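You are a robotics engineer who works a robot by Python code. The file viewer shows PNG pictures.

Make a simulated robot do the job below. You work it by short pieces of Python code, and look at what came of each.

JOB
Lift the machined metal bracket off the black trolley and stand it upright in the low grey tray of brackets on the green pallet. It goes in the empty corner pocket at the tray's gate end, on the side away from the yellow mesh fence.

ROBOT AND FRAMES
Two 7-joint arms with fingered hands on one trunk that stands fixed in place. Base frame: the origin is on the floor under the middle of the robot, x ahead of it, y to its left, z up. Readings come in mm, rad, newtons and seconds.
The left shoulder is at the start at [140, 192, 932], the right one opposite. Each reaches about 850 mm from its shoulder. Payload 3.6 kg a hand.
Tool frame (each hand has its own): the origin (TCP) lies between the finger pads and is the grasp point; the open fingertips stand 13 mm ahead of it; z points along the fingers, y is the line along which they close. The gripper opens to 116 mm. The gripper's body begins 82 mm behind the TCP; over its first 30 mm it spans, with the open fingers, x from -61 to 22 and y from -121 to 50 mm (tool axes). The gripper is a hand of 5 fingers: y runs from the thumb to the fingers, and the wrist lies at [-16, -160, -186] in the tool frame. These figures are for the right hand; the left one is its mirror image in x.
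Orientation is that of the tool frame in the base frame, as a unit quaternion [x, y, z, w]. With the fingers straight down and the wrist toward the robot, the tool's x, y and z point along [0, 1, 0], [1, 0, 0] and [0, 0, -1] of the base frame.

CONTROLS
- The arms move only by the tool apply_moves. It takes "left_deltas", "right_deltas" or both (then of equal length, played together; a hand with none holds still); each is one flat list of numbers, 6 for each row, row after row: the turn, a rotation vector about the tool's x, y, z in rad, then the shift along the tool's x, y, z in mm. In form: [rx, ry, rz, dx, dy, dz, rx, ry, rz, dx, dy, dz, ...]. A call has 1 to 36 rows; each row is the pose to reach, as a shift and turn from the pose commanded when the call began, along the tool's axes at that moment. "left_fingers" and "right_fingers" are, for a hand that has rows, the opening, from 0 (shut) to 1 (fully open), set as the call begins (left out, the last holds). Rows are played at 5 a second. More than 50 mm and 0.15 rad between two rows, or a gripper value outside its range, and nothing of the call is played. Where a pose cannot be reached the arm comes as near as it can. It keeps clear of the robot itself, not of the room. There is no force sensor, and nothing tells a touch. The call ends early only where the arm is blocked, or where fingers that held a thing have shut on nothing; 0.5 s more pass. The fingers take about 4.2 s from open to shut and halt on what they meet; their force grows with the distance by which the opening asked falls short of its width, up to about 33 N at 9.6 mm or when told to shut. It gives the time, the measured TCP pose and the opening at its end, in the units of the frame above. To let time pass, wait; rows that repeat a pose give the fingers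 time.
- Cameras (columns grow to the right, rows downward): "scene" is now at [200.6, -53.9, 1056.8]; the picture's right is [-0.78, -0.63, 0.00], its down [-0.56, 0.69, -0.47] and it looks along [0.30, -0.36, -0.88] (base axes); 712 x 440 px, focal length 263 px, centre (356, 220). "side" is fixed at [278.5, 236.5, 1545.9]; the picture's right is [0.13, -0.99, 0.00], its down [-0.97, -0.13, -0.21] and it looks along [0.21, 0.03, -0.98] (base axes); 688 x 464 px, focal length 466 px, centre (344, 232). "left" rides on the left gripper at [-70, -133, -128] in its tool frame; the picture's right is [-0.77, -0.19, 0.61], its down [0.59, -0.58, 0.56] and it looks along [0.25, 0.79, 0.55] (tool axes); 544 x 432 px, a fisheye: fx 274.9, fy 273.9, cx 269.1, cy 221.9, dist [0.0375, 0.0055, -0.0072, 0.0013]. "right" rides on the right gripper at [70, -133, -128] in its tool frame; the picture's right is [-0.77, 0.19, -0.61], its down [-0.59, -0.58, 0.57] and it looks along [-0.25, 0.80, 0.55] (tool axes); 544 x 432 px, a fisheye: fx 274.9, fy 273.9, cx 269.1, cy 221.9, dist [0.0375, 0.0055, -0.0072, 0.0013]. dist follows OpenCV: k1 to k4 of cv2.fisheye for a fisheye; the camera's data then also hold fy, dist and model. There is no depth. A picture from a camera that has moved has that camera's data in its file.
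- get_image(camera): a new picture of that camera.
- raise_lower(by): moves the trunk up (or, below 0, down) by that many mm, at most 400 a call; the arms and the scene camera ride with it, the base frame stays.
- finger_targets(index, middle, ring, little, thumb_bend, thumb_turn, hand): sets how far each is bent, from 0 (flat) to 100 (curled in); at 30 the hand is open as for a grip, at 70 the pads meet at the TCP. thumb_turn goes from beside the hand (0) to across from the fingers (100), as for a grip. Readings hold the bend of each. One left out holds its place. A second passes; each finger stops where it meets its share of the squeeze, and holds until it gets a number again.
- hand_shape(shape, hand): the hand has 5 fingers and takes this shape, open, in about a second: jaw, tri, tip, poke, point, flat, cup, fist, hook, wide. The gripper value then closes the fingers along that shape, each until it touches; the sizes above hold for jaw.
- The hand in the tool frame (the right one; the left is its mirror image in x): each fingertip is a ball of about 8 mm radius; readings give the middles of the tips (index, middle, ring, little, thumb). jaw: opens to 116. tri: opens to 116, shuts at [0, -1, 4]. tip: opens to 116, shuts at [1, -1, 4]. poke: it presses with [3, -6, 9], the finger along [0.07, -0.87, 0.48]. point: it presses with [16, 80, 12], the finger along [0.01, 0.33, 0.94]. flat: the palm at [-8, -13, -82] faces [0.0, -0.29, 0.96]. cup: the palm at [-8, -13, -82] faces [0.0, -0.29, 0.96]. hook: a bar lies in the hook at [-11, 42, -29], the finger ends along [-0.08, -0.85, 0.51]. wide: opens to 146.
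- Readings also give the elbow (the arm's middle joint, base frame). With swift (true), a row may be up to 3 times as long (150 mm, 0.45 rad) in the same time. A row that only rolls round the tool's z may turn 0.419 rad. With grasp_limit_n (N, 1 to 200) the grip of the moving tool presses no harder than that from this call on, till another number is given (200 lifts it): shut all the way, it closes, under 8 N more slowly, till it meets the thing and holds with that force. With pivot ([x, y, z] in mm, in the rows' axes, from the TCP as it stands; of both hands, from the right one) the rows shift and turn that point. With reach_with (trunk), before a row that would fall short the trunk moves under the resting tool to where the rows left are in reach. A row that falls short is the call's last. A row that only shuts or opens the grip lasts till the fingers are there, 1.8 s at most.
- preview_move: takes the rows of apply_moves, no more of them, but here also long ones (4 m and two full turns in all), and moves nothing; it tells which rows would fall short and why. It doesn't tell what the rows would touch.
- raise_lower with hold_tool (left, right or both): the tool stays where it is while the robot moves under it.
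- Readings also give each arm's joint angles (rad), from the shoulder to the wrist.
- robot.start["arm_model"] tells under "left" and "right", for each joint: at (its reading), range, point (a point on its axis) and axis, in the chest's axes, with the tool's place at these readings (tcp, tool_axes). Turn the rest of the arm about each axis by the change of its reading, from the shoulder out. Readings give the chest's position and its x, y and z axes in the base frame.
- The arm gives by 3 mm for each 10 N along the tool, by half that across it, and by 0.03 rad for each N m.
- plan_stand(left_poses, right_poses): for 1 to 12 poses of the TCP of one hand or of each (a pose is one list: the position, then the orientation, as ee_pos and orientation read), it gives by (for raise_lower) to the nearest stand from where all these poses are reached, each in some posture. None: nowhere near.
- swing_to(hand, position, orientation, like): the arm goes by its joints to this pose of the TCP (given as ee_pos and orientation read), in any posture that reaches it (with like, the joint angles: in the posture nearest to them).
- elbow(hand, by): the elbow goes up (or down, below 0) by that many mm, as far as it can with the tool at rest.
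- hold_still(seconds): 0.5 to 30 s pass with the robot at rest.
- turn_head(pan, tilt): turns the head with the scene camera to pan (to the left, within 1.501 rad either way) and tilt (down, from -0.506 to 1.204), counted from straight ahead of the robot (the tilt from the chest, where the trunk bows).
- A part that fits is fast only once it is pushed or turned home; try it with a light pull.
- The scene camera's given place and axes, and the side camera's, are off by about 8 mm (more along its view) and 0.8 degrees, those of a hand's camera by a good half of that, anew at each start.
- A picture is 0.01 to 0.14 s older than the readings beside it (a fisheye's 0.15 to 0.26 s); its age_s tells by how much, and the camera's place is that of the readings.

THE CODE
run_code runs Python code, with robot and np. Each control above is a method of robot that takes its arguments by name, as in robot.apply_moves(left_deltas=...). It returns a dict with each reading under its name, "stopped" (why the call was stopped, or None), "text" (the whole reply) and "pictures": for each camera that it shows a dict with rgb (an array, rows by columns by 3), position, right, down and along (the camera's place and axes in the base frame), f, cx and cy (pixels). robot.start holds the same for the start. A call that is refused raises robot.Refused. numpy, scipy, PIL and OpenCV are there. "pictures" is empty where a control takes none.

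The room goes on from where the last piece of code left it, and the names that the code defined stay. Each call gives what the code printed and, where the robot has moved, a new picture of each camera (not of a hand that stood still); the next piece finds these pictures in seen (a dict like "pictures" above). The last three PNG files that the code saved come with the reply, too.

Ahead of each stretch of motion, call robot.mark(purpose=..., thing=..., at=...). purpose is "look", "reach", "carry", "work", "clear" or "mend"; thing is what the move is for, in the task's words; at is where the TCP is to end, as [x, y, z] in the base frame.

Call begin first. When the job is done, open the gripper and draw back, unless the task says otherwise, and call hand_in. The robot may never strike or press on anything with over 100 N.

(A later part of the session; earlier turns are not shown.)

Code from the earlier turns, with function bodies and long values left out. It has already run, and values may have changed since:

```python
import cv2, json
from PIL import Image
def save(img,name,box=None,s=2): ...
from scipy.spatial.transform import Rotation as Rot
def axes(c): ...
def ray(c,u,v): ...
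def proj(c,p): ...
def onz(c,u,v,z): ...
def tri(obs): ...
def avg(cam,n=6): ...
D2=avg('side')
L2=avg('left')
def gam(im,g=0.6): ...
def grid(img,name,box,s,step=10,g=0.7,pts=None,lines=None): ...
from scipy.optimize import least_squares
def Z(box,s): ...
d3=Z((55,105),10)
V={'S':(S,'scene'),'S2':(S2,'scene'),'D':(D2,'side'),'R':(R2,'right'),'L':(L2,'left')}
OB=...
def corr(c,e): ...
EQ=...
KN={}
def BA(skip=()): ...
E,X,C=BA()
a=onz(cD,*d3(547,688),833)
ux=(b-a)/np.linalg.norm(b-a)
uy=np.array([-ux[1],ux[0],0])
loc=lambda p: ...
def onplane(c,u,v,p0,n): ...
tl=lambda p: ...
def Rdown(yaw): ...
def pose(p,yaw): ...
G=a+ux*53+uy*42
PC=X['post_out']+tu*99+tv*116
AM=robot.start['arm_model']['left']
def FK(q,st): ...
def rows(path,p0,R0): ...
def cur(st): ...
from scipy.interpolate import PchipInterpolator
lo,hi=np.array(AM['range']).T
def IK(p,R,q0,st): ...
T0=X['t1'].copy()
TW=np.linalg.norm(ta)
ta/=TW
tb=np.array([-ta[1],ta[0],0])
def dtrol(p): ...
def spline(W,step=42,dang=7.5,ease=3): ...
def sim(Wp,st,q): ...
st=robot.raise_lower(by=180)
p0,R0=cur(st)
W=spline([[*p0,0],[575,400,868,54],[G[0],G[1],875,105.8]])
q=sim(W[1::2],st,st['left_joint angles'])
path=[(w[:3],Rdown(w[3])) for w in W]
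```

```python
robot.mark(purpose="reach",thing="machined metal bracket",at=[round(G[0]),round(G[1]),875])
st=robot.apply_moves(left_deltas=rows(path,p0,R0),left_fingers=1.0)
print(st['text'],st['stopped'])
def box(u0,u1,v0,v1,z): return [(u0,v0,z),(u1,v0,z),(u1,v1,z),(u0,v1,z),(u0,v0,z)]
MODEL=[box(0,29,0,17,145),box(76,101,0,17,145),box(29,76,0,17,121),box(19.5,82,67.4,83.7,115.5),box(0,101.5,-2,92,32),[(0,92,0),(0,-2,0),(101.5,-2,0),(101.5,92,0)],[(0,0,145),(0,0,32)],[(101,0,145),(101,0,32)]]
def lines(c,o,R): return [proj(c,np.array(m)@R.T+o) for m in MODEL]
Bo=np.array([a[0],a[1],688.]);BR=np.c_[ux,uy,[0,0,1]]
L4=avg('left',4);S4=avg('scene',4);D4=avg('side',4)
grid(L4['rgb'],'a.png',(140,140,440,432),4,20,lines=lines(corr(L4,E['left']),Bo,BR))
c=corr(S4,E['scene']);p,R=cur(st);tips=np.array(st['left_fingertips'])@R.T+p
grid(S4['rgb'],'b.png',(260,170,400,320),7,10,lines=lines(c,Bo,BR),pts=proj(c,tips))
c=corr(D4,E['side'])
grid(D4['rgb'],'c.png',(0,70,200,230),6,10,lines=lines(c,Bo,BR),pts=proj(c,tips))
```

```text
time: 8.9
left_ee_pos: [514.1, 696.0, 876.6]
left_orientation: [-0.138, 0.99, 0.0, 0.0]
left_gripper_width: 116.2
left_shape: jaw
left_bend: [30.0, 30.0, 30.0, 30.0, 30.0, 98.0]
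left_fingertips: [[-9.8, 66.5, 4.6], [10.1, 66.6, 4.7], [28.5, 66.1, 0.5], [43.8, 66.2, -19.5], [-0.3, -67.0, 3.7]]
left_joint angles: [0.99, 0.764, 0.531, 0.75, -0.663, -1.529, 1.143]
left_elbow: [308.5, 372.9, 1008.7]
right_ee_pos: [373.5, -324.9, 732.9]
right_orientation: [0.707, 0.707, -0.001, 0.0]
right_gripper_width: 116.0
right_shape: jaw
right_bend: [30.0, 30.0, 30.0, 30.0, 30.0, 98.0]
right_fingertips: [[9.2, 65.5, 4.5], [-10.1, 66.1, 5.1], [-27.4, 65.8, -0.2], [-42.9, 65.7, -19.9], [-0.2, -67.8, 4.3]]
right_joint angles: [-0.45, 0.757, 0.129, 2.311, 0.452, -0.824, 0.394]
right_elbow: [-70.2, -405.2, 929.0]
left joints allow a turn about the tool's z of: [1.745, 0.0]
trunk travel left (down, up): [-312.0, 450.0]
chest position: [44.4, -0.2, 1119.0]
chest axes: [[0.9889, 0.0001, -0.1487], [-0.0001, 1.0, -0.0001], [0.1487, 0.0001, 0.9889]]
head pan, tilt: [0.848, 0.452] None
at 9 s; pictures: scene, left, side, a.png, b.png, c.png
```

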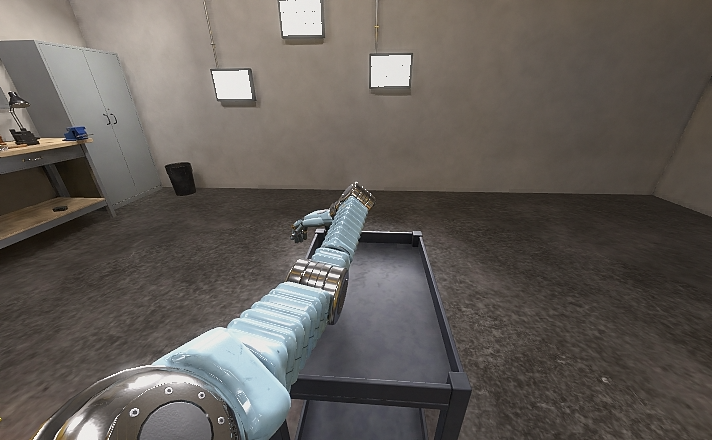

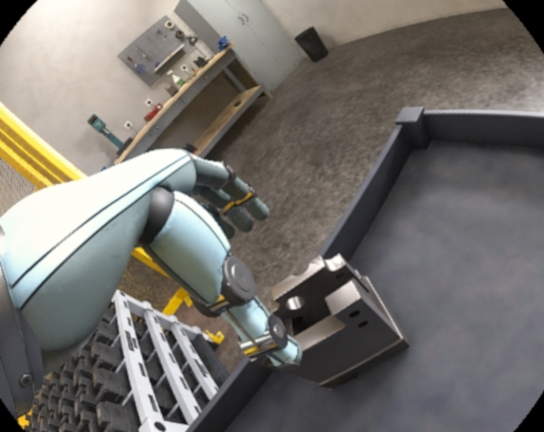

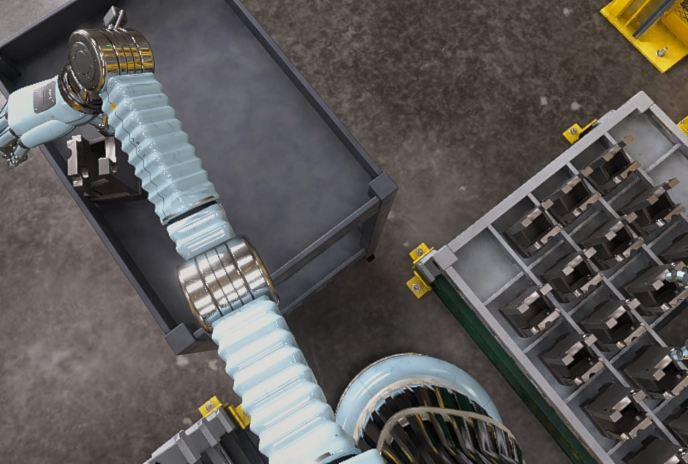

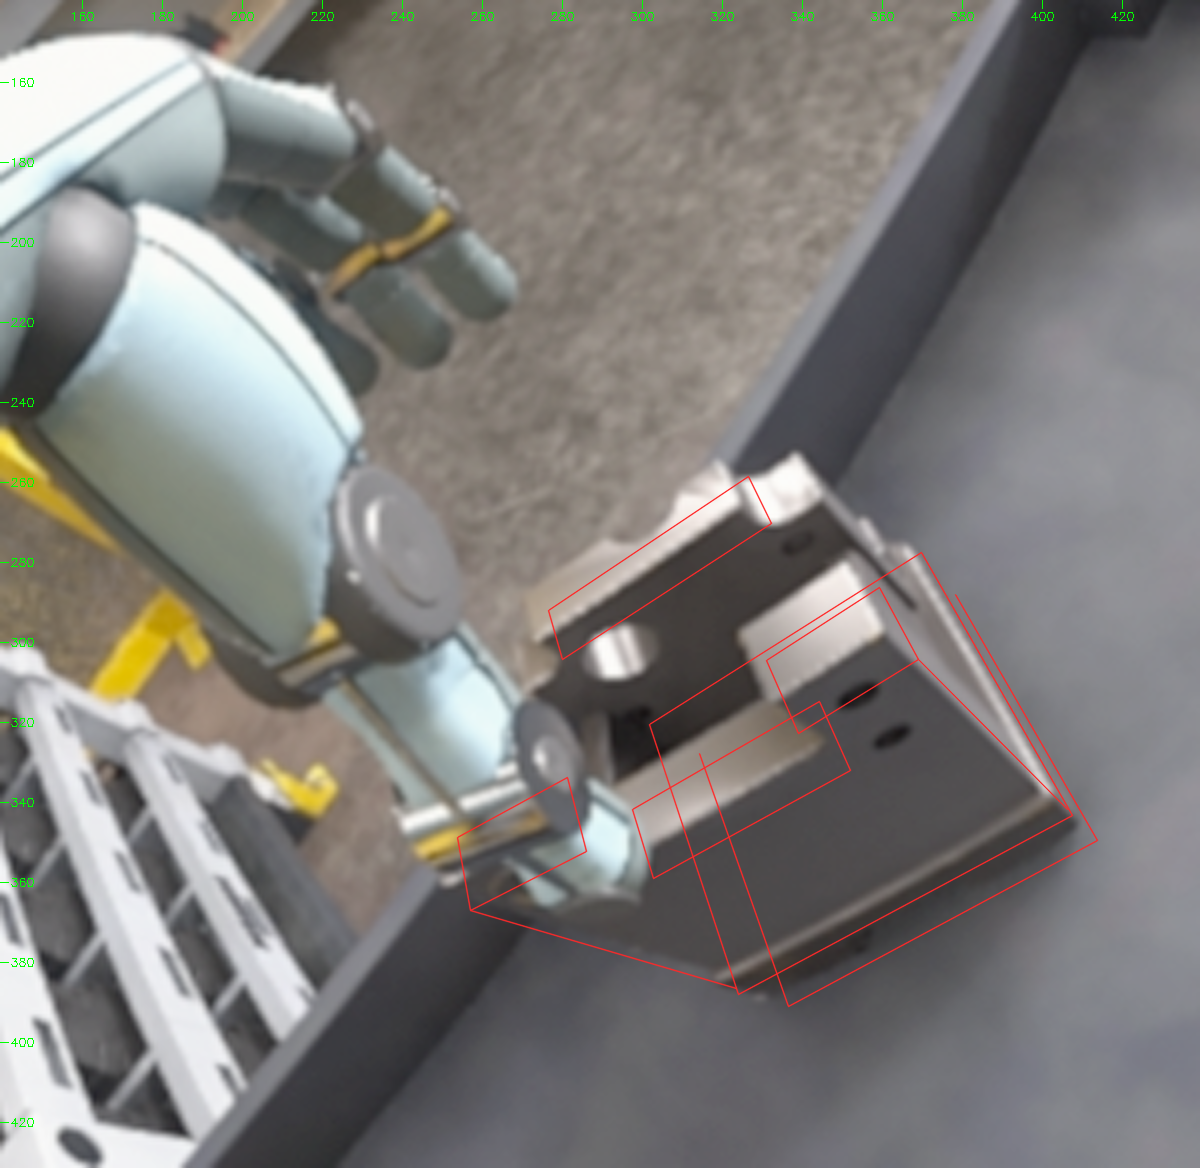

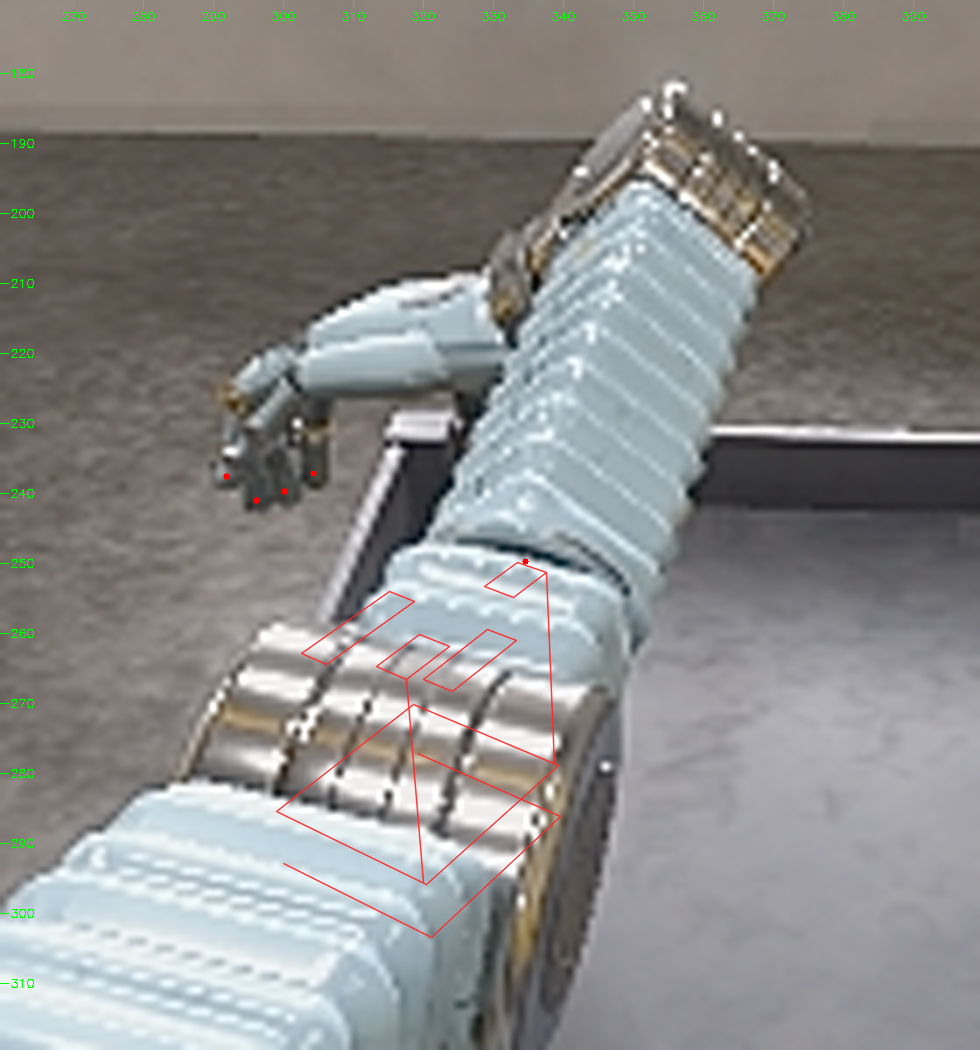

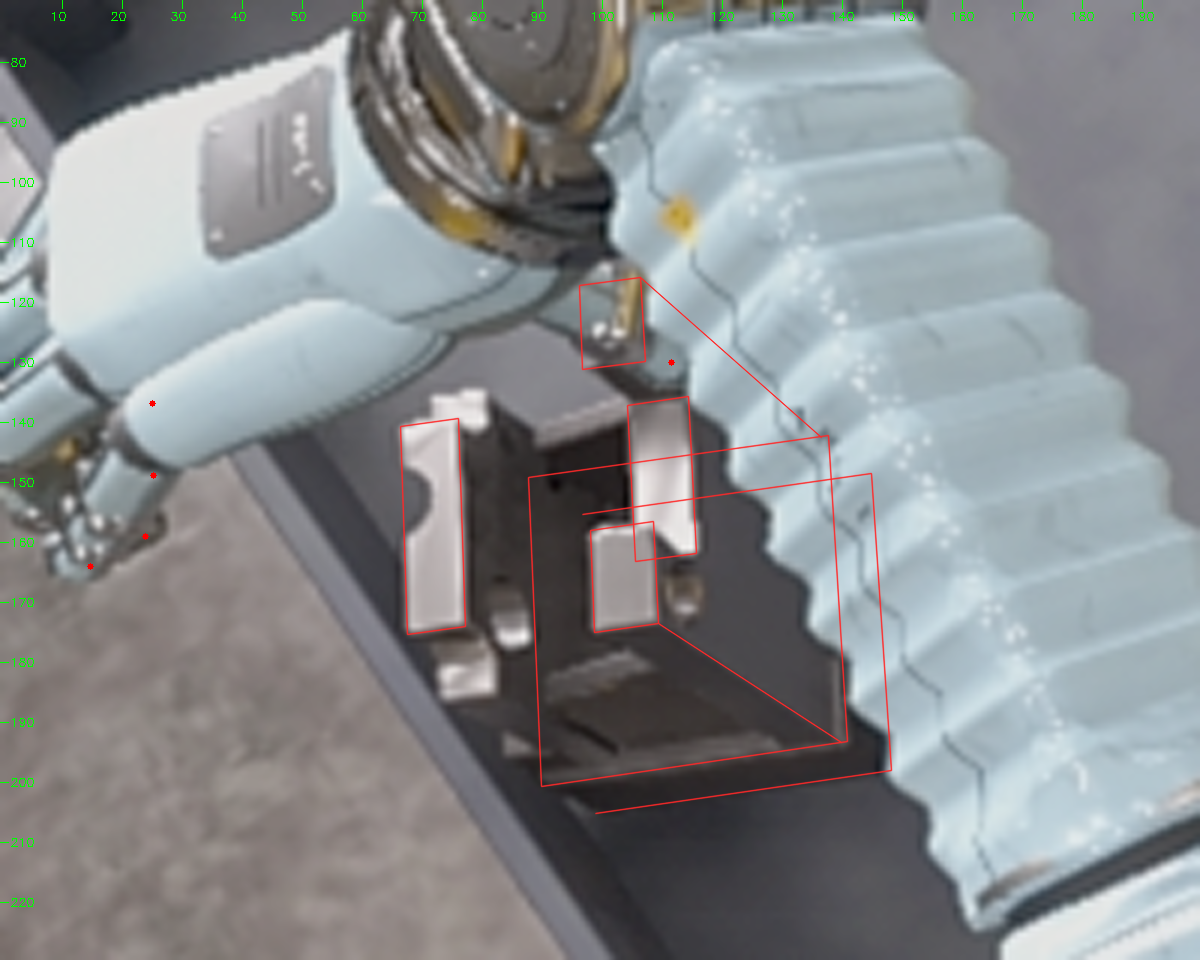

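```python
l4=Z((140,140),4);s4=Z((260,170),7);d5=Z((0,70),6)
V.update(L4=(L4,'left'),S4=(S4,'scene'))
OB['e_far']['L4']=l4(812,632)
OB['e2c']=dict(D=d3(518,115),L4=l4(886,633))
OB['e2d']=dict(D=d3(422,262),L4=l4(738,632))
OB['base_ft']['L4']=l4(1054,797)
OB['base_t']['L4']=l4(719,980)
OB['pB']['L4']=l4(524,593)
OB['pB2']=dict(D=d3(213,347),L4=l4(743,503))
OB['pB3']=dict(D=d3(118,360),L4=l4(721,459))
OB['idx']=dict(L4=l4(487,291),S4=s4(313,476));KN['idx']=tips[0]
OB['mid']=dict(L4=l4(421,340),S4=s4(284,494));KN['mid']=tips[1]
OB['thb']=dict(D=d5(662,368));KN['thb']=tips[4]
OB['ring']=dict(D=d5(140,528));KN['ring']=tips[2]
del OB['thb'],KN['thb'],OB['ring'],KN['ring']
EQ[3]+=['e2c','e2d'];EQ.append(['pB','pB2','pB3'])
E,X,C=BA()
a=X['e_nearc'].copy();b=X['e2c'];ux=b-a+X['base_ft']-X['base_t'];ux[2]=0;ux/=np.linalg.norm(ux);uy=np.array([-ux[1],ux[0],0]);yawB=np.degrees(np.arctan2(uy[1],uy[0]));print(a,yawB)
Bo=np.array([a[0],a[1],X['base_b'][2]]);BR=np.c_[ux,uy,[0,0,1]]
for n in ['e2c','e2d','pB','pB2','pB3','base_t','base_ft','base_b']:print(n,(X[n]-Bo)@BR)
print((tips-Bo)@BR)
```

```text
post_in [502.6 -41.6 303.3] {'D': [0.5, 0.1], 'S': [-0.3, -0.1], 'R': [-0.1, -0.0], 'L': [-0.1, 0.1]}
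post_a [465.9  -6.4 303.3] {'D': [1.3, 0.0], 'S': [0.2, -0.6], 'R': [-0.5, -0.0], 'L': [-0.5, 0.1]}
post_out [500.8  26.6 304. ] {'S': [0.6, -0.1], 'R': [-0.4, 0.2], 'L': [-0.4, -0.4]}
post_b [536.8  -6.7 303.7] {'S': [-0.1, 0.7], 'R': [0.2, 0.1], 'L': [0.0, -0.1]}
div_rim [ 600.3 -113.2  304.5] {'D': [-0.1, -0.2], 'S': [0.2, 0.2], 'R': [-0.5, 0.1], 'L': [0.1, -0.6]}
n1e1 [ 383.8 -183.9  408.5] {'D': [-0.0, 0.1], 'S': [0.5, -0.1], 'R': [-0.0, -0.2]}
n1e2 [ 436.1 -236.3  408.7] {'D': [-0.1, 0.2], 'S': [0.3, 0.1], 'R': [0.2, -0.2]}
n1b1 [ 349.1 -230.6  378.7] {'D': [-0.3, -0.3], 'S': [0.6, -0.3], 'R': [-0.1, -0.0]}
n1b2 [ 391.3 -273.4  382.3] {'D': [0.2, -0.4], 'S': [0.6, 2.5], 'R': [0.2, -0.2]}
n2e1 [ 596.9 -180.2  409.2] {'D': [-0.1, 0.0], 'S': [-0.2, 0.0], 'R': [0.0, 0.2]}
n2e2 [ 651.1 -230.   409.1] {'D': [-0.2, 0.1], 'S': [-0.2, 0.2], 'R': [0.3, 0.2]}
n3e1 [ 489.9 -286.9  409.1] {'D': [-0.2, -0.1], 'S': [0.1, 0.2], 'R': [0.1, 0.1]}
n2b1 [ 564.2 -227.6  380.1] {'D': [-0.1, 0.1], 'S': [-0.1, -0.1], 'R': [0.0, 0.0]}
y1 [453.7  55.5   5.3] {'S': [0.2, 0.0], 'R': [0.3, -0.2], 'L': [-0.0, 0.2]}
y2 [408.6  10.5   6.8] {'S': [-0.6, -0.1], 'R': [0.3, 0.1], 'L': [0.3, 0.2], 'D': [-0.5, 0.2]}
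stain [ 811.9 -107.5  -11.6] {'S': [-0.1, -0.4], 'L': [0.0, 0.3]}
farpost [1062.7 -530.6  303.2] {'D': [0.3, 0.4], 'S': [-0.5, 0.3], 'L': [-0.2, -0.3]}
t1 [199.9 509.6 744.7] {'D': [0.1, 0.2], 'S2': [0.0, -0.3]}
t2 [228.8 482.8 744.7] {'D': [0.2, -0.2], 'S2': [-0.3, -0.2]}
t3 [253.5 510.8 745.2] {'D': [-0.1, -0.0], 'S2': [0.1, 0.1]}
t4 [225.5 536.4 745.3] {'D': [-0.1, -0.1], 'S2': [0.1, 0.2]}
t5 [537.8 226.9 745.1] {'D': [0.1, -0.1], 'S2': [-0.1, 0.1]}
t6 [564.5 200.7 745.1] {'D': [0.1, -0.1], 'S2': [-0.2, 0.1]}
e_far [555.5 676.1 834.8] {'S2': [0.3, -0.1], 'D': [-0.2, 0.1], 'L4': [-0.0, 0.0]}
e_nearc [472.5 643.2 834.6] {'S2': [-0.4, -0.2], 'D': [0.2, -0.2]}
base_t [472.7 641.6 721.2] {'S2': [-0.1, 0.2], 'D': [-0.2, -0.2], 'L4': [-0.0, 0.1]}
base_b [473.1 642.6 688.3] {'S2': [0.0, -0.0], 'D': [-0.0, 0.0]}
base_ft [570.8 670.6 721.4] {'S2': [-0.2, -0.4], 'D': [0.0, 0.5], 'L4': [0.2, 0.0]}
pB [468.1 727.6 807.1] {'S2': [-1.0, -0.6], 'D': [0.2, -0.1], 'L4': [0.1, 0.1]}
e2c [569.1 671.2 834.8] {'D': [-0.0, -0.0], 'L4': [-0.0, 0.0]}
e2d [541.2 680.8 835.2] {'D': [-0.2, 0.2], 'L4': [0.1, 0.1]}
pB2 [532.  729.9 807.4] {'D': [-0.2, -0.0], 'L4': [0.1, 0.1]}
pB3 [527.5 745.  807.5] {'D': [-0.0, 0.1], 'L4': [0.0, 0.0]}
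idx [505.  762.8 871.7] {'L4': [-0.1, -0.1], 'S4': [0.3, 0.2]}
mid [485.9 757.7 871.9] {'L4': [-0.0, 0.0], 'S4': [0.2, 0.0]}
scene [-1.9  0.9 -8.7] [ 0.4 -0.3 -0. ]
side [ 1.9 -1.7 -2.8] [-0.3 -0.2  0.1]
right [ 1.9 -2.4  3.6] [ 0.1  0.2 -0.4]
left [ 4.9  5.9 -1.8] [-0.1 -0.2 -0.6]
[472.5 643.2 834.6] 106.3004350303053
e2c [100.5  -0.2 146.5]
e2d [ 76.4  16.8 146.9]
pB [ 19.5  82.3 118.8]
pB2 [ 81.4  66.5 119.1]
pB3 [ 81.3  82.2 119.2]
base_t [-0.2 -1.6 32.9]
base_ft [102.   -1.3  33.1]
base_b [ 0.4 -0.7  0. ]
[[ 65.  105.4 183.7]
 [ 45.1 105.7 183.6]
 [ 26.7 105.3 187.8]
 [ 11.4 105.5 207.8]
 [ 54.5 -28.  184.6]]
at 9 s; pictures: none, as the robot has not moved
```

```python
G=Bo+ux*50.5+uy*41.2+[0,0,86]
cmd=path[-1]
def go(Wl,fing=None,**kw):
    global cmd,st
    pth=[(w[:3],Rdown(w[3])) for w in Wl]
    k={} if fing is None else dict(left_fingers=fing)
    st=robot.apply_moves(left_deltas=rows(pth,*cmd),**k,**kw);cmd=pth[-1];rep()
def rep(): print({k:st[k] for k in st if k.startswith('left') or k in('stopped','time','chest position')})
robot.mark(purpose="reach",thing="machined metal bracket",at=G.round().tolist())
go(spline([[*cmd[0],105.8],[G[0],G[1],845,yawB],[*G,yawB]],step=24,ease=2))
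print(G)
if st['stopped'] is None and np.linalg.norm(np.array(st['left_ee_pos'])-G)<4:
    st=robot.apply_moves(left_deltas=[0.]*6,left_fingers=0.0);rep()
```

```text
{'stopped': None, 'time': 10.5, 'left_ee_pos': [509.3, 696.4, 776.9], 'left_orientation': [-0.142, 0.99, 0.002, 0.0], 'left_gripper_width': 116.2, 'left_shape': 'jaw', 'left_bend': [30.0, 30.0, 30.0, 30.0, 30.0, 98.0], 'left_fingertips': [[-9.8, 66.5, 4.6], [10.1, 66.6, 4.7], [28.5, 66.1, 0.5], [43.8, 66.2, -19.5], [-0.3, -67.0, 3.7]], 'left_joint angles': [0.949, 0.731, 0.52, 0.503, -0.681, -1.318, 1.354], 'left_elbow': [306.7, 366.6, 995.3], "left joints allow a turn about the tool's z of": [1.745, 0.0], 'chest position': [44.5, -0.1, 1119.0]}
[509.4 696.9 774.3]
{'stopped': None, 'time': 12.6, 'left_ee_pos': [511.6, 692.4, 776.9], 'left_orientation': [-0.138, 0.99, 0.013, -0.002], 'left_gripper_width': 90.4, 'left_shape': 'jaw', 'left_bend': [41.0, 41.0, 42.0, 44.0, 37.0, 99.0], 'left_fingertips': [[-8.3, 49.0, 4.7], [10.6, 48.7, 4.5], [27.3, 49.6, -0.5], [44.0, 49.0, -17.1], [-0.4, -52.9, 7.2]], 'left_joint angles': [0.937, 0.716, 0.51, 0.524, -0.693, -1.321, 1.365], 'left_elbow': [304.3, 365.6, 990.4], "left joints allow a turn about the tool's z of": [1.745, 0.0], 'chest position': [44.1, -1.3, 1119.0]}
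at 13 s; pictures: scene, left, side
```

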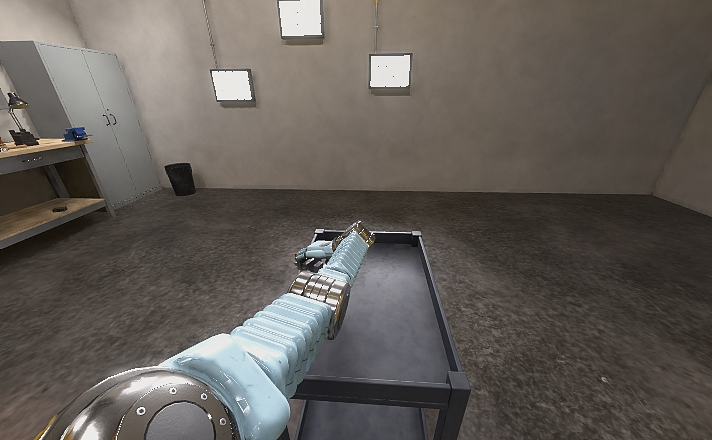

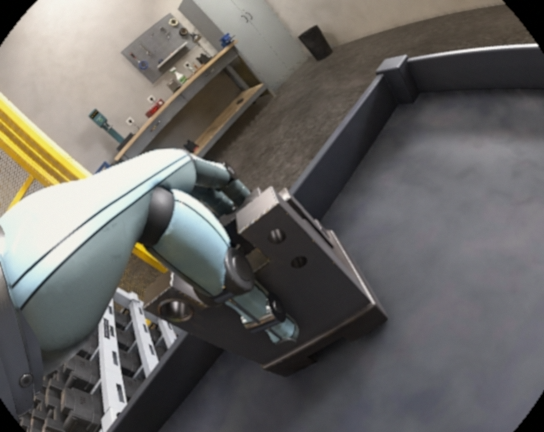

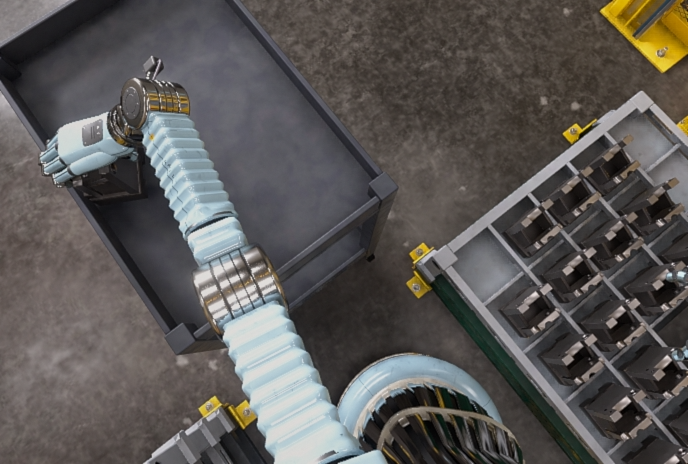

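```python
g=robot.get_image(camera='left');print(g['text'])
L5=avg('left',4);D5=avg('side',4);S5=avg('scene',4)
s_=g if 'left_ee_pos' in g else st
p,R=cur(s_);tips=np.array(s_['left_fingertips'])@R.T+p
print((tips-Bo)@BR)
MODEL=[box(0,29,0,17,146.5),box(76.3,100.5,0,17,146.5),box(29,76.3,0,17,123),box(19.5,81.4,66.5,82.3,119),box(0,101.8,-1.5,91,33),[(0,91,0),(0,-1.5,0),(101.8,-1.5,0),(101.8,91,0)],[(0,0,146.5),(0,0,33)],[(100.5,0,146.5),(100.5,0,33)]]
c=corr(L5,E['left']);grid(L5['rgb'],'a.png',(120,140,420,400),4,20,lines=lines(c,Bo,BR),pts=proj(c,tips))
c=corr(D5,E['side']);grid(D5['rgb'],'b.png',(25,95,165,215),8,10,lines=lines(c,Bo,BR),pts=proj(c,tips))
c=corr(S5,E['scene']);grid(S5['rgb'],'c.png',(280,225,350,285),12,10,pts=proj(c,tips))
```

```text
taken
[[ 60.   85.3  85.2]
 [ 41.1  85.1  85.4]
 [ 24.4  86.   90.4]
 [  7.7  85.1 107. ]
 [ 51.3 -16.4  80. ]]
at 13 s; pictures: a.png, b.png, c.png
```

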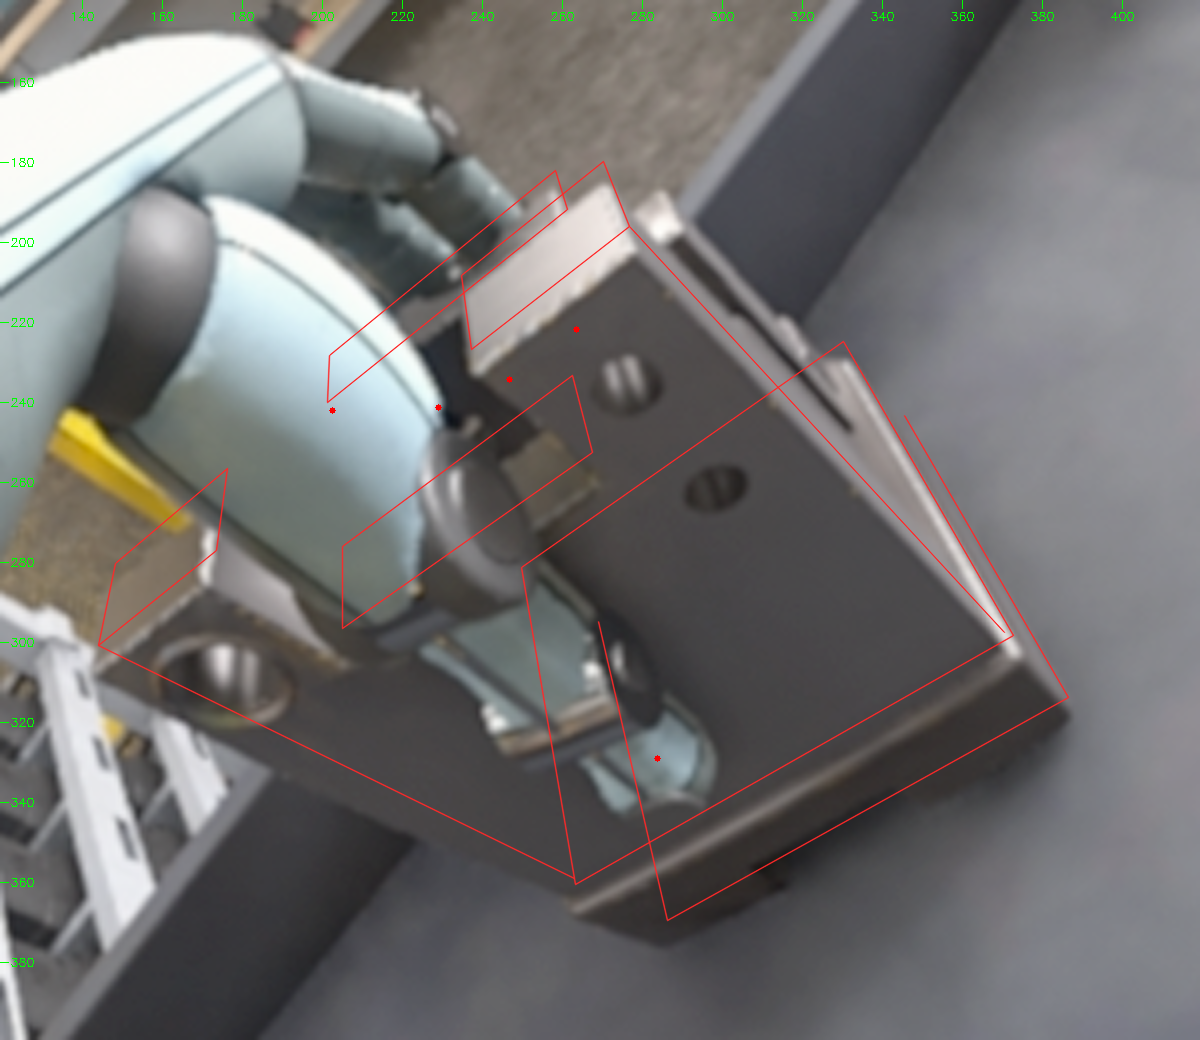

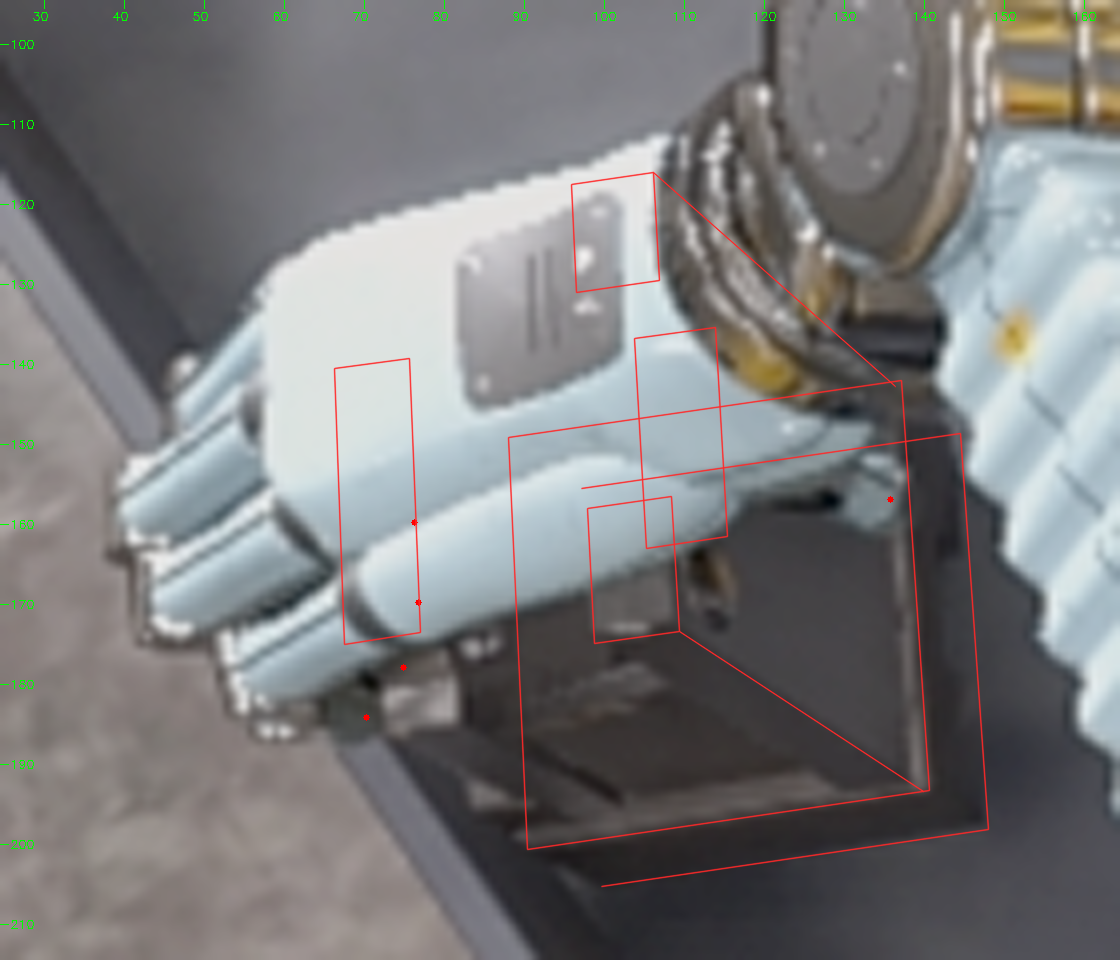

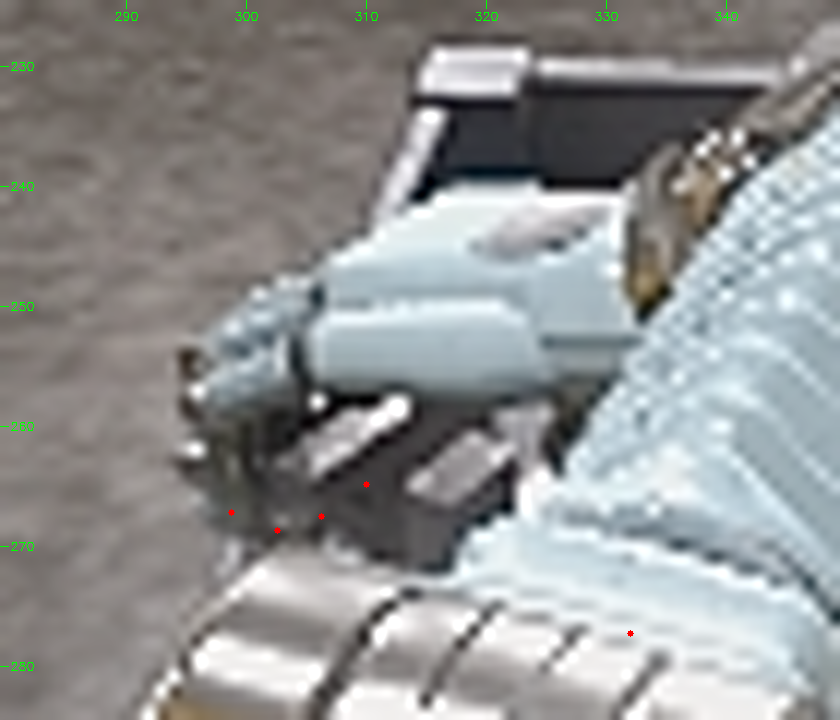

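```python
pL,RL=cur(robot.start);camR=RL.T@axes(L2);camp=RL.T@(L2['position']-pL)
def tcp_of(c):
    R=axes(c)@np.linalg.inv(camR);u,_,vt=np.linalg.svd(R);R=u@vt;return c['position']-R@camp,R
p,R=tcp_of(L5);print(p,np.degrees(Rot.from_matrix(Rdown(yawB).T@R).as_rotvec()))
l5=Z((120,140),4)
MP=np.array([(100.5,0,146.5),(100.5,17,146.5),(76.3,0,146.5),(29,0,146.5),(0,0,146.5),(101.8,-1.5,33),(0,-1.5,33),(101.8,-1.5,0),(0,-1.5,0),(76.3,0,123),(81.4,82.3,119)])
IP=np.array([l5(*q) for q in [(633,251),(606,184),(474,376),(211,581),(92,674),(1021,657),(570,910),(1071,716),(665,947),(603,485),(556,189)]])
def pnp(c,MP,IP,o,Rm):
    f=lambda x:(proj(c,MP@(Rot.from_rotvec(x[3:]/100).as_matrix()@Rm).T+o+x[:3])-IP).ravel()
    s=least_squares(f,np.zeros(6),loss='soft_l1');print('rms',np.sqrt(np.mean(s.fun**2)).round(2))
    return o+s.x[:3],Rot.from_rotvec(s.x[3:]/100).as_matrix()@Rm
c=corr(L5,E['left']);o5,R5=pnp(c,MP,IP,Bo,BR)
print((o5-Bo)@BR,np.degrees(Rot.from_matrix(BR.T@R5).as_rotvec()))
for n,q,x in [('mcp',(476,515),-13),('ip',(630,668),-10),('tip',(655,757),0)]:
    w=onplane(c,*l5(*q),p+R[:,0]*x,R[:,0]);print(n,(w-p)@R,(w-o5)@R5)
print((np.array(st['left_fingertips'])@R.T+p-o5)@R5)
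inh=((o5-p)@R,R.T@R5);print(inh)
```

```text
[512.  691.4 776.5] [-1.6 -0.2  0.3]
rms 0.66
[-1.6 -5.5 -0.1] [-0.1  0.4  0.7]
mcp [-13.  -43.6 -46.2] [ 64.7  -5.1 133.7]
ip [-10.  -49.2 -12.3] [61.9 -9.7 99.6]
tip [ -0.  -51.6   6.6] [ 52.1 -11.4  80.6]
[[ 62.1  89.   85.5]
 [ 43.2  89.   85.5]
 [ 26.5  90.1  90.4]
 [  9.6  89.3 106.8]
 [ 52.5 -12.6  79.9]]
(array([ 53. , -43.5,  86.9]), array([[-1.,  0., -0.],
       [ 0.,  1.,  0.],
       [ 0.,  0., -1.]]))
at 13 s; pictures: none, as the robot has not moved
```

```python
def crop(c,box,s,g=.6): return cv2.resize(np.ascontiguousarray(gam(c['rgb'],g)[box[1]:box[3],box[0]:box[2]]),None,fx=s,fy=s,interpolation=cv2.INTER_CUBIC)
Image.fromarray(np.vstack([crop(D2,(60,158,160,210),11),crop(D5,(60,158,160,210),11)])).save('a.png')
for bx in [(128,184,152,204),(80,188,104,204),(73,180,90,190)]:
    A_=cv2.cvtColor(crop(D2,bx,8),cv2.COLOR_RGB2GRAY);B_=cv2.cvtColor(crop(D5,(bx[0]-5,bx[1]-5,bx[2]+5,bx[3]+5),8),cv2.COLOR_RGB2GRAY)
    m=cv2.minMaxLoc(cv2.matchTemplate(B_,A_,cv2.TM_CCOEFF_NORMED));print(bx,np.array(m[3])/8-5,m[1])
grid(L4['rgb'],'b.png',(360,40,460,160),8,10);grid(L5['rgb'],'c.png',(360,40,460,160),8,10)
print(FK(st['left_joint angles'],st)[0])
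```

```text
(128, 184, 152, 204) [-0.2 -0.6] 0.9500835537910461
(80, 188, 104, 204) [-0.2  0. ] 0.9628658294677734
(73, 180, 90, 190) [-0.2 -0.1] 0.9643247127532959
[510.5 693.5 776.2]
at 13 s; pictures: a.png, b.png, c.png
```

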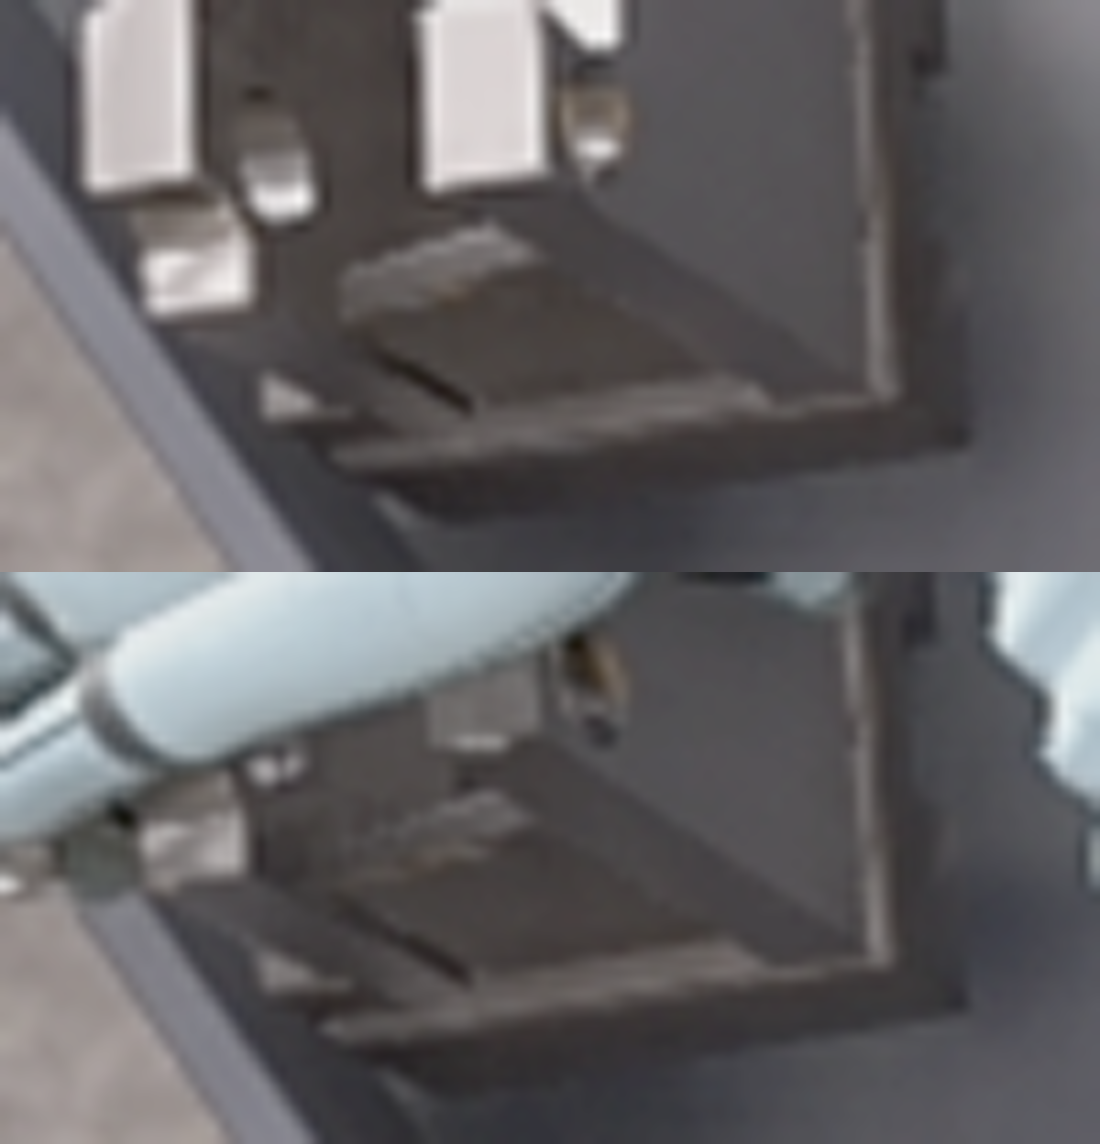

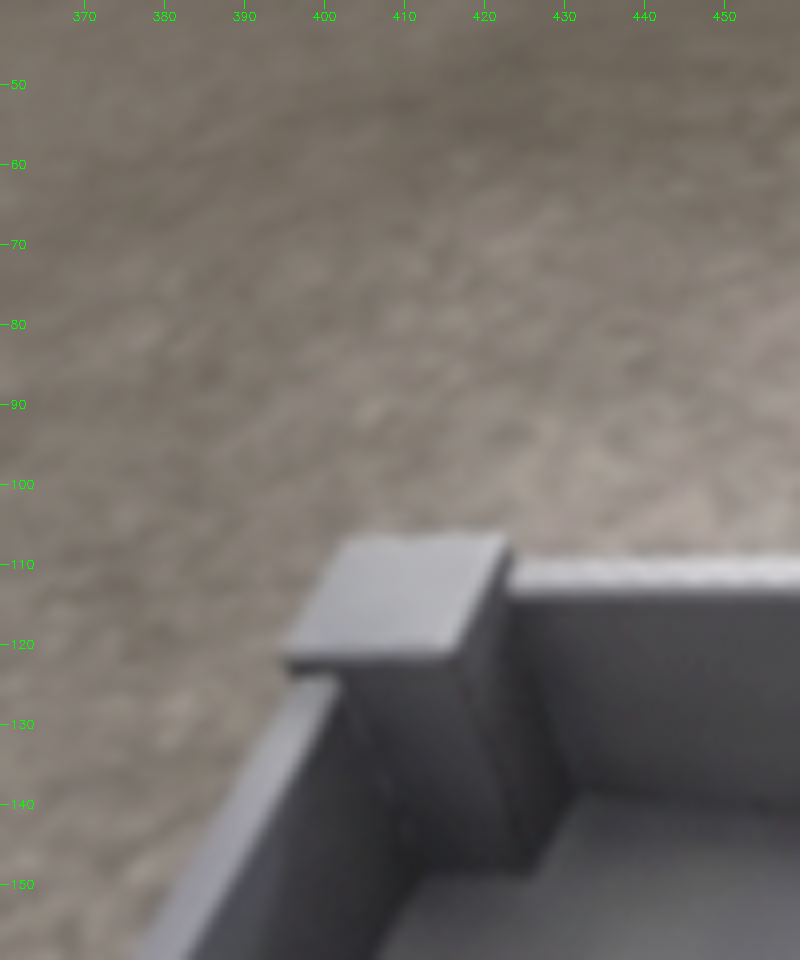

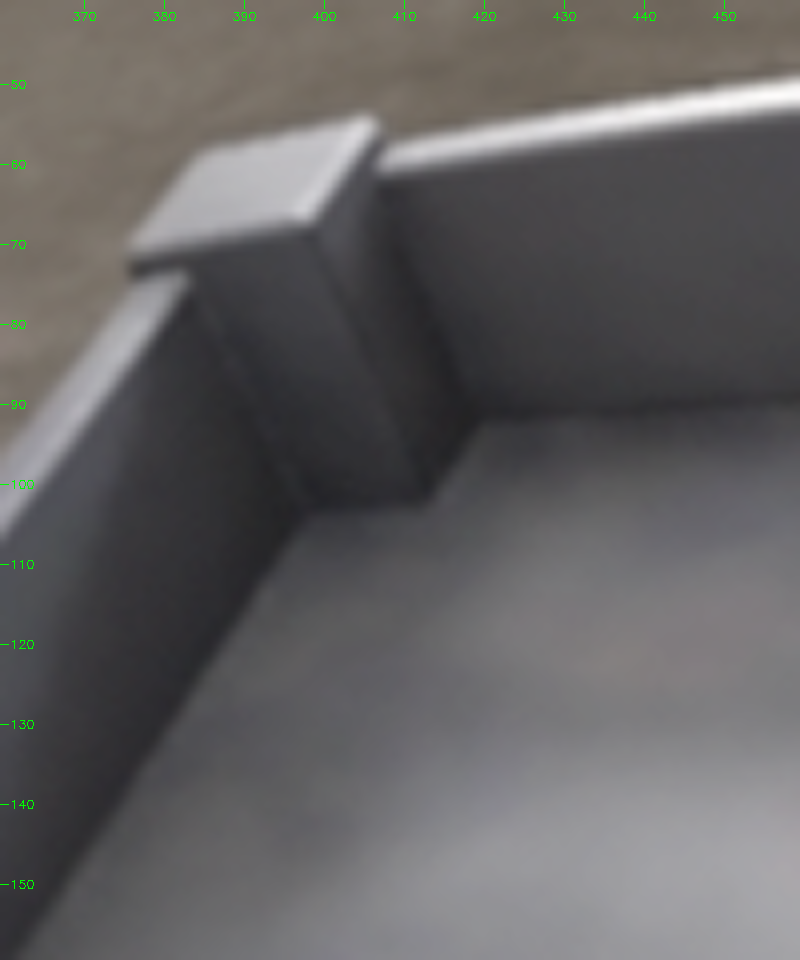

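```python
robot.mark(purpose="carry",thing="machined metal bracket",at=PC.round().tolist())
Wl=np.array([[*(G-uy*dv+[0,0,dz]),yawB] for dv,dz in [(3,3),(6,8),(8,15),(10,23),(12,30)]])
go(Wl)
L6=avg('left',3);p,R=tcp_of(L6);print(p,cmd[0],np.degrees(Rot.from_matrix(Rdown(yawB).T@R).as_rotvec()))
grid(L6['rgb'],'a.png',(120,140,420,400),4,20,lines=lines(corr(L6,E['left']),p+R@inh[0],R@inh[1]))
```

```text
{'stopped': None, 'time': 14.1, 'left_ee_pos': [511.8, 684.3, 786.8], 'left_orientation': [-0.14, 0.99, 0.004, -0.009], 'left_gripper_width': 91.7, 'left_shape': 'jaw', 'left_bend': [41.0, 41.0, 41.0, 43.0, 37.0, 99.0], 'left_fingertips': [[-8.2, 50.2, 5.3], [9.7, 49.9, 4.9], [28.0, 50.1, 0.4], [44.5, 49.8, -16.8], [-0.9, -47.4, 7.4]], 'left_joint angles': [0.908, 0.684, 0.518, 0.665, -0.677, -1.421, 1.3], 'left_elbow': [299.7, 364.4, 979.8], "left joints allow a turn about the tool's z of": [1.745, 0.0], 'chest position': [46.4, 2.7, 1119.7]}
[511.8 683.  785.4] [512.8 685.4 804.3] [-0.7  0.8  0.1]
at 14 s; pictures: scene, left, side, a.png
```

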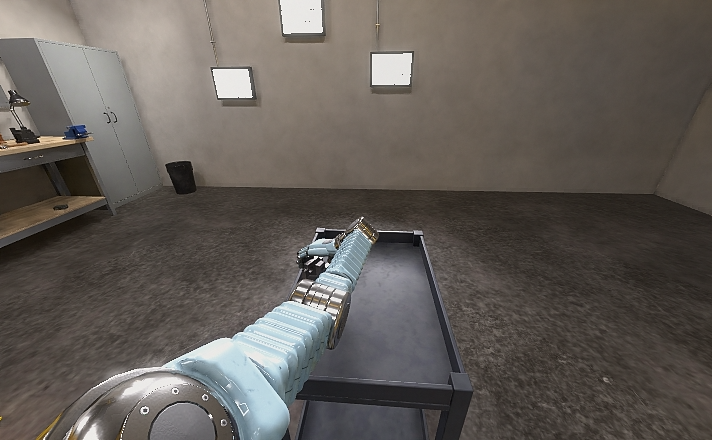

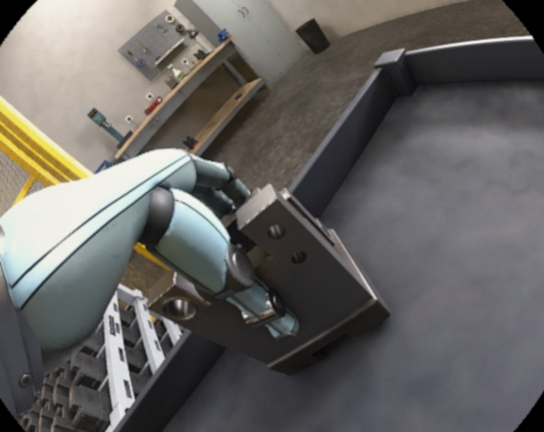

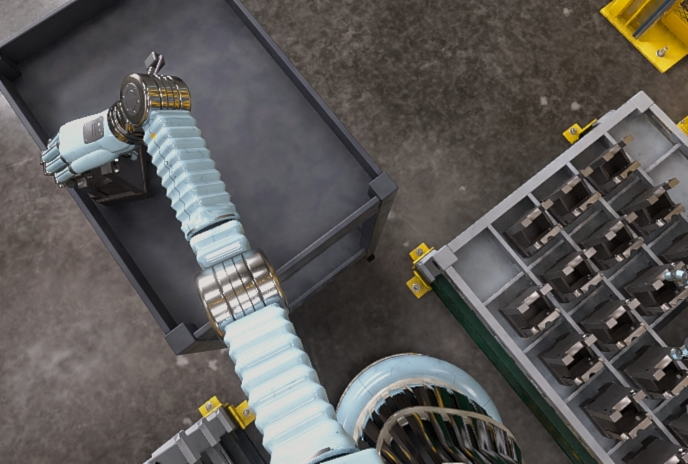

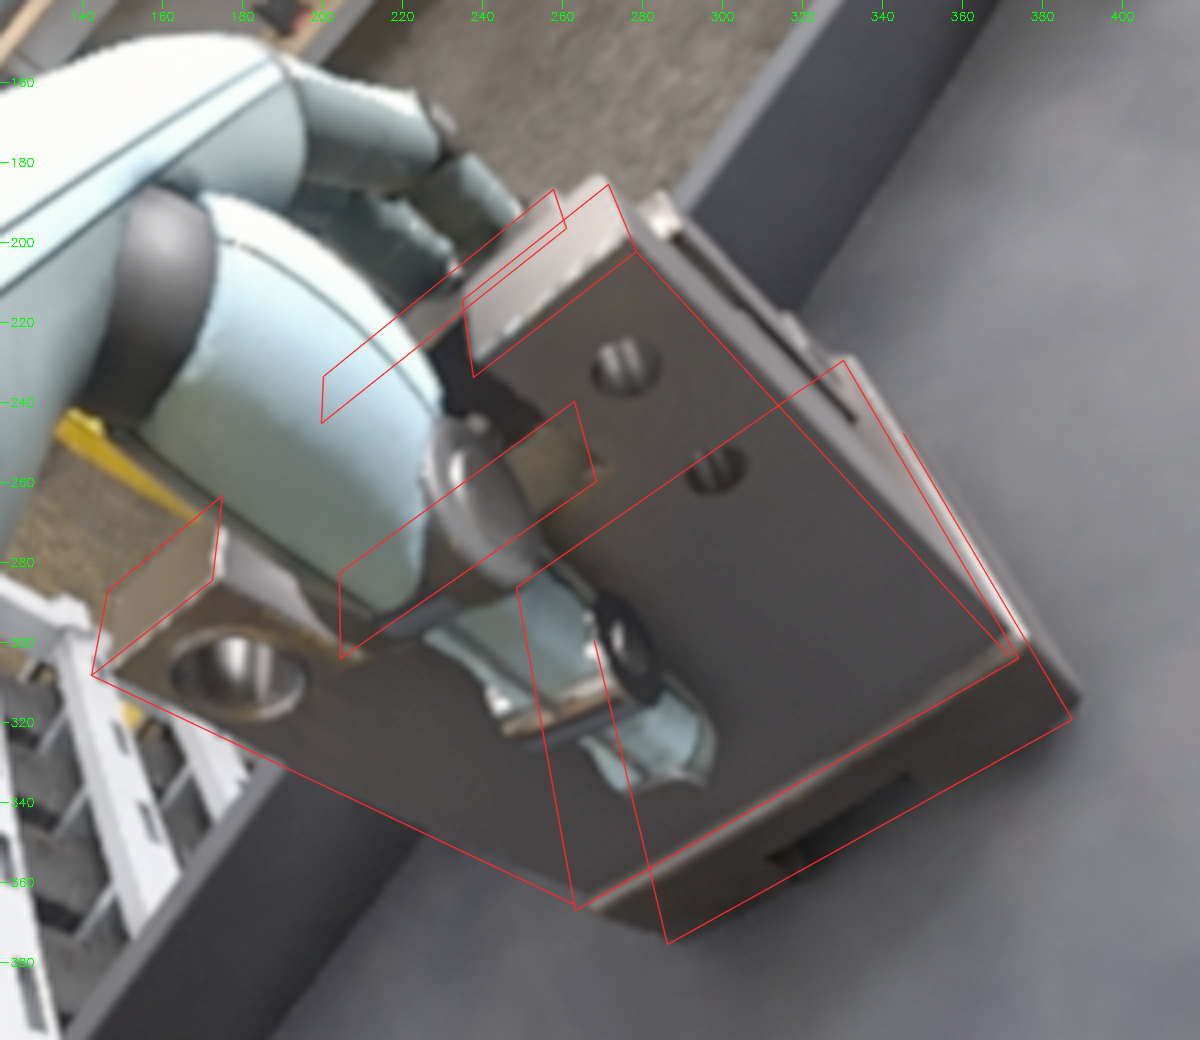

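```python
IP=np.array([l5(*q) for q in [(629,234),(603,173),(475,360),(224,572),(108,668),(1028,639),(588,908),(1083,697),(686,945),(605,468)]])
o6,R6=pnp(corr(L6,E['left']),MP[:10],IP,Bo,BR)
print((o6-Bo)@BR,np.degrees(Rot.from_matrix(BR.T@R6).as_rotvec()))
print(np.array(MODEL[5])@R6.T+o6)
print((np.array(st['left_fingertips'])@R.T+p-o6)@R6)
inh=((o6-p)@R,R.T@R6);print(inh[0])
D6=avg('side',3);S6=avg('scene',3)
grid(D6['rgb'],'b.png',(25,95,165,215),8,10,lines=lines(corr(D6,E['side']),o6,R6))
```

```text
rms 0.67
[ -1.9 -15.7   8. ] [-2.   0.1  2.2]
[[446.2 713.8 693.2]
 [475.6 626.2 696.4]
 [572.1 658.5 696.2]
 [542.7 746.2 693. ]]
[[ 62.4  87.8  87.4]
 [ 44.5  88.2  88.1]
 [ 26.3  89.   92.8]
 [ 10.   88.5 110.2]
 [ 51.1  -9.2  81. ]]
[ 49.4 -44.   89.3]
at 14 s; pictures: b.png
```

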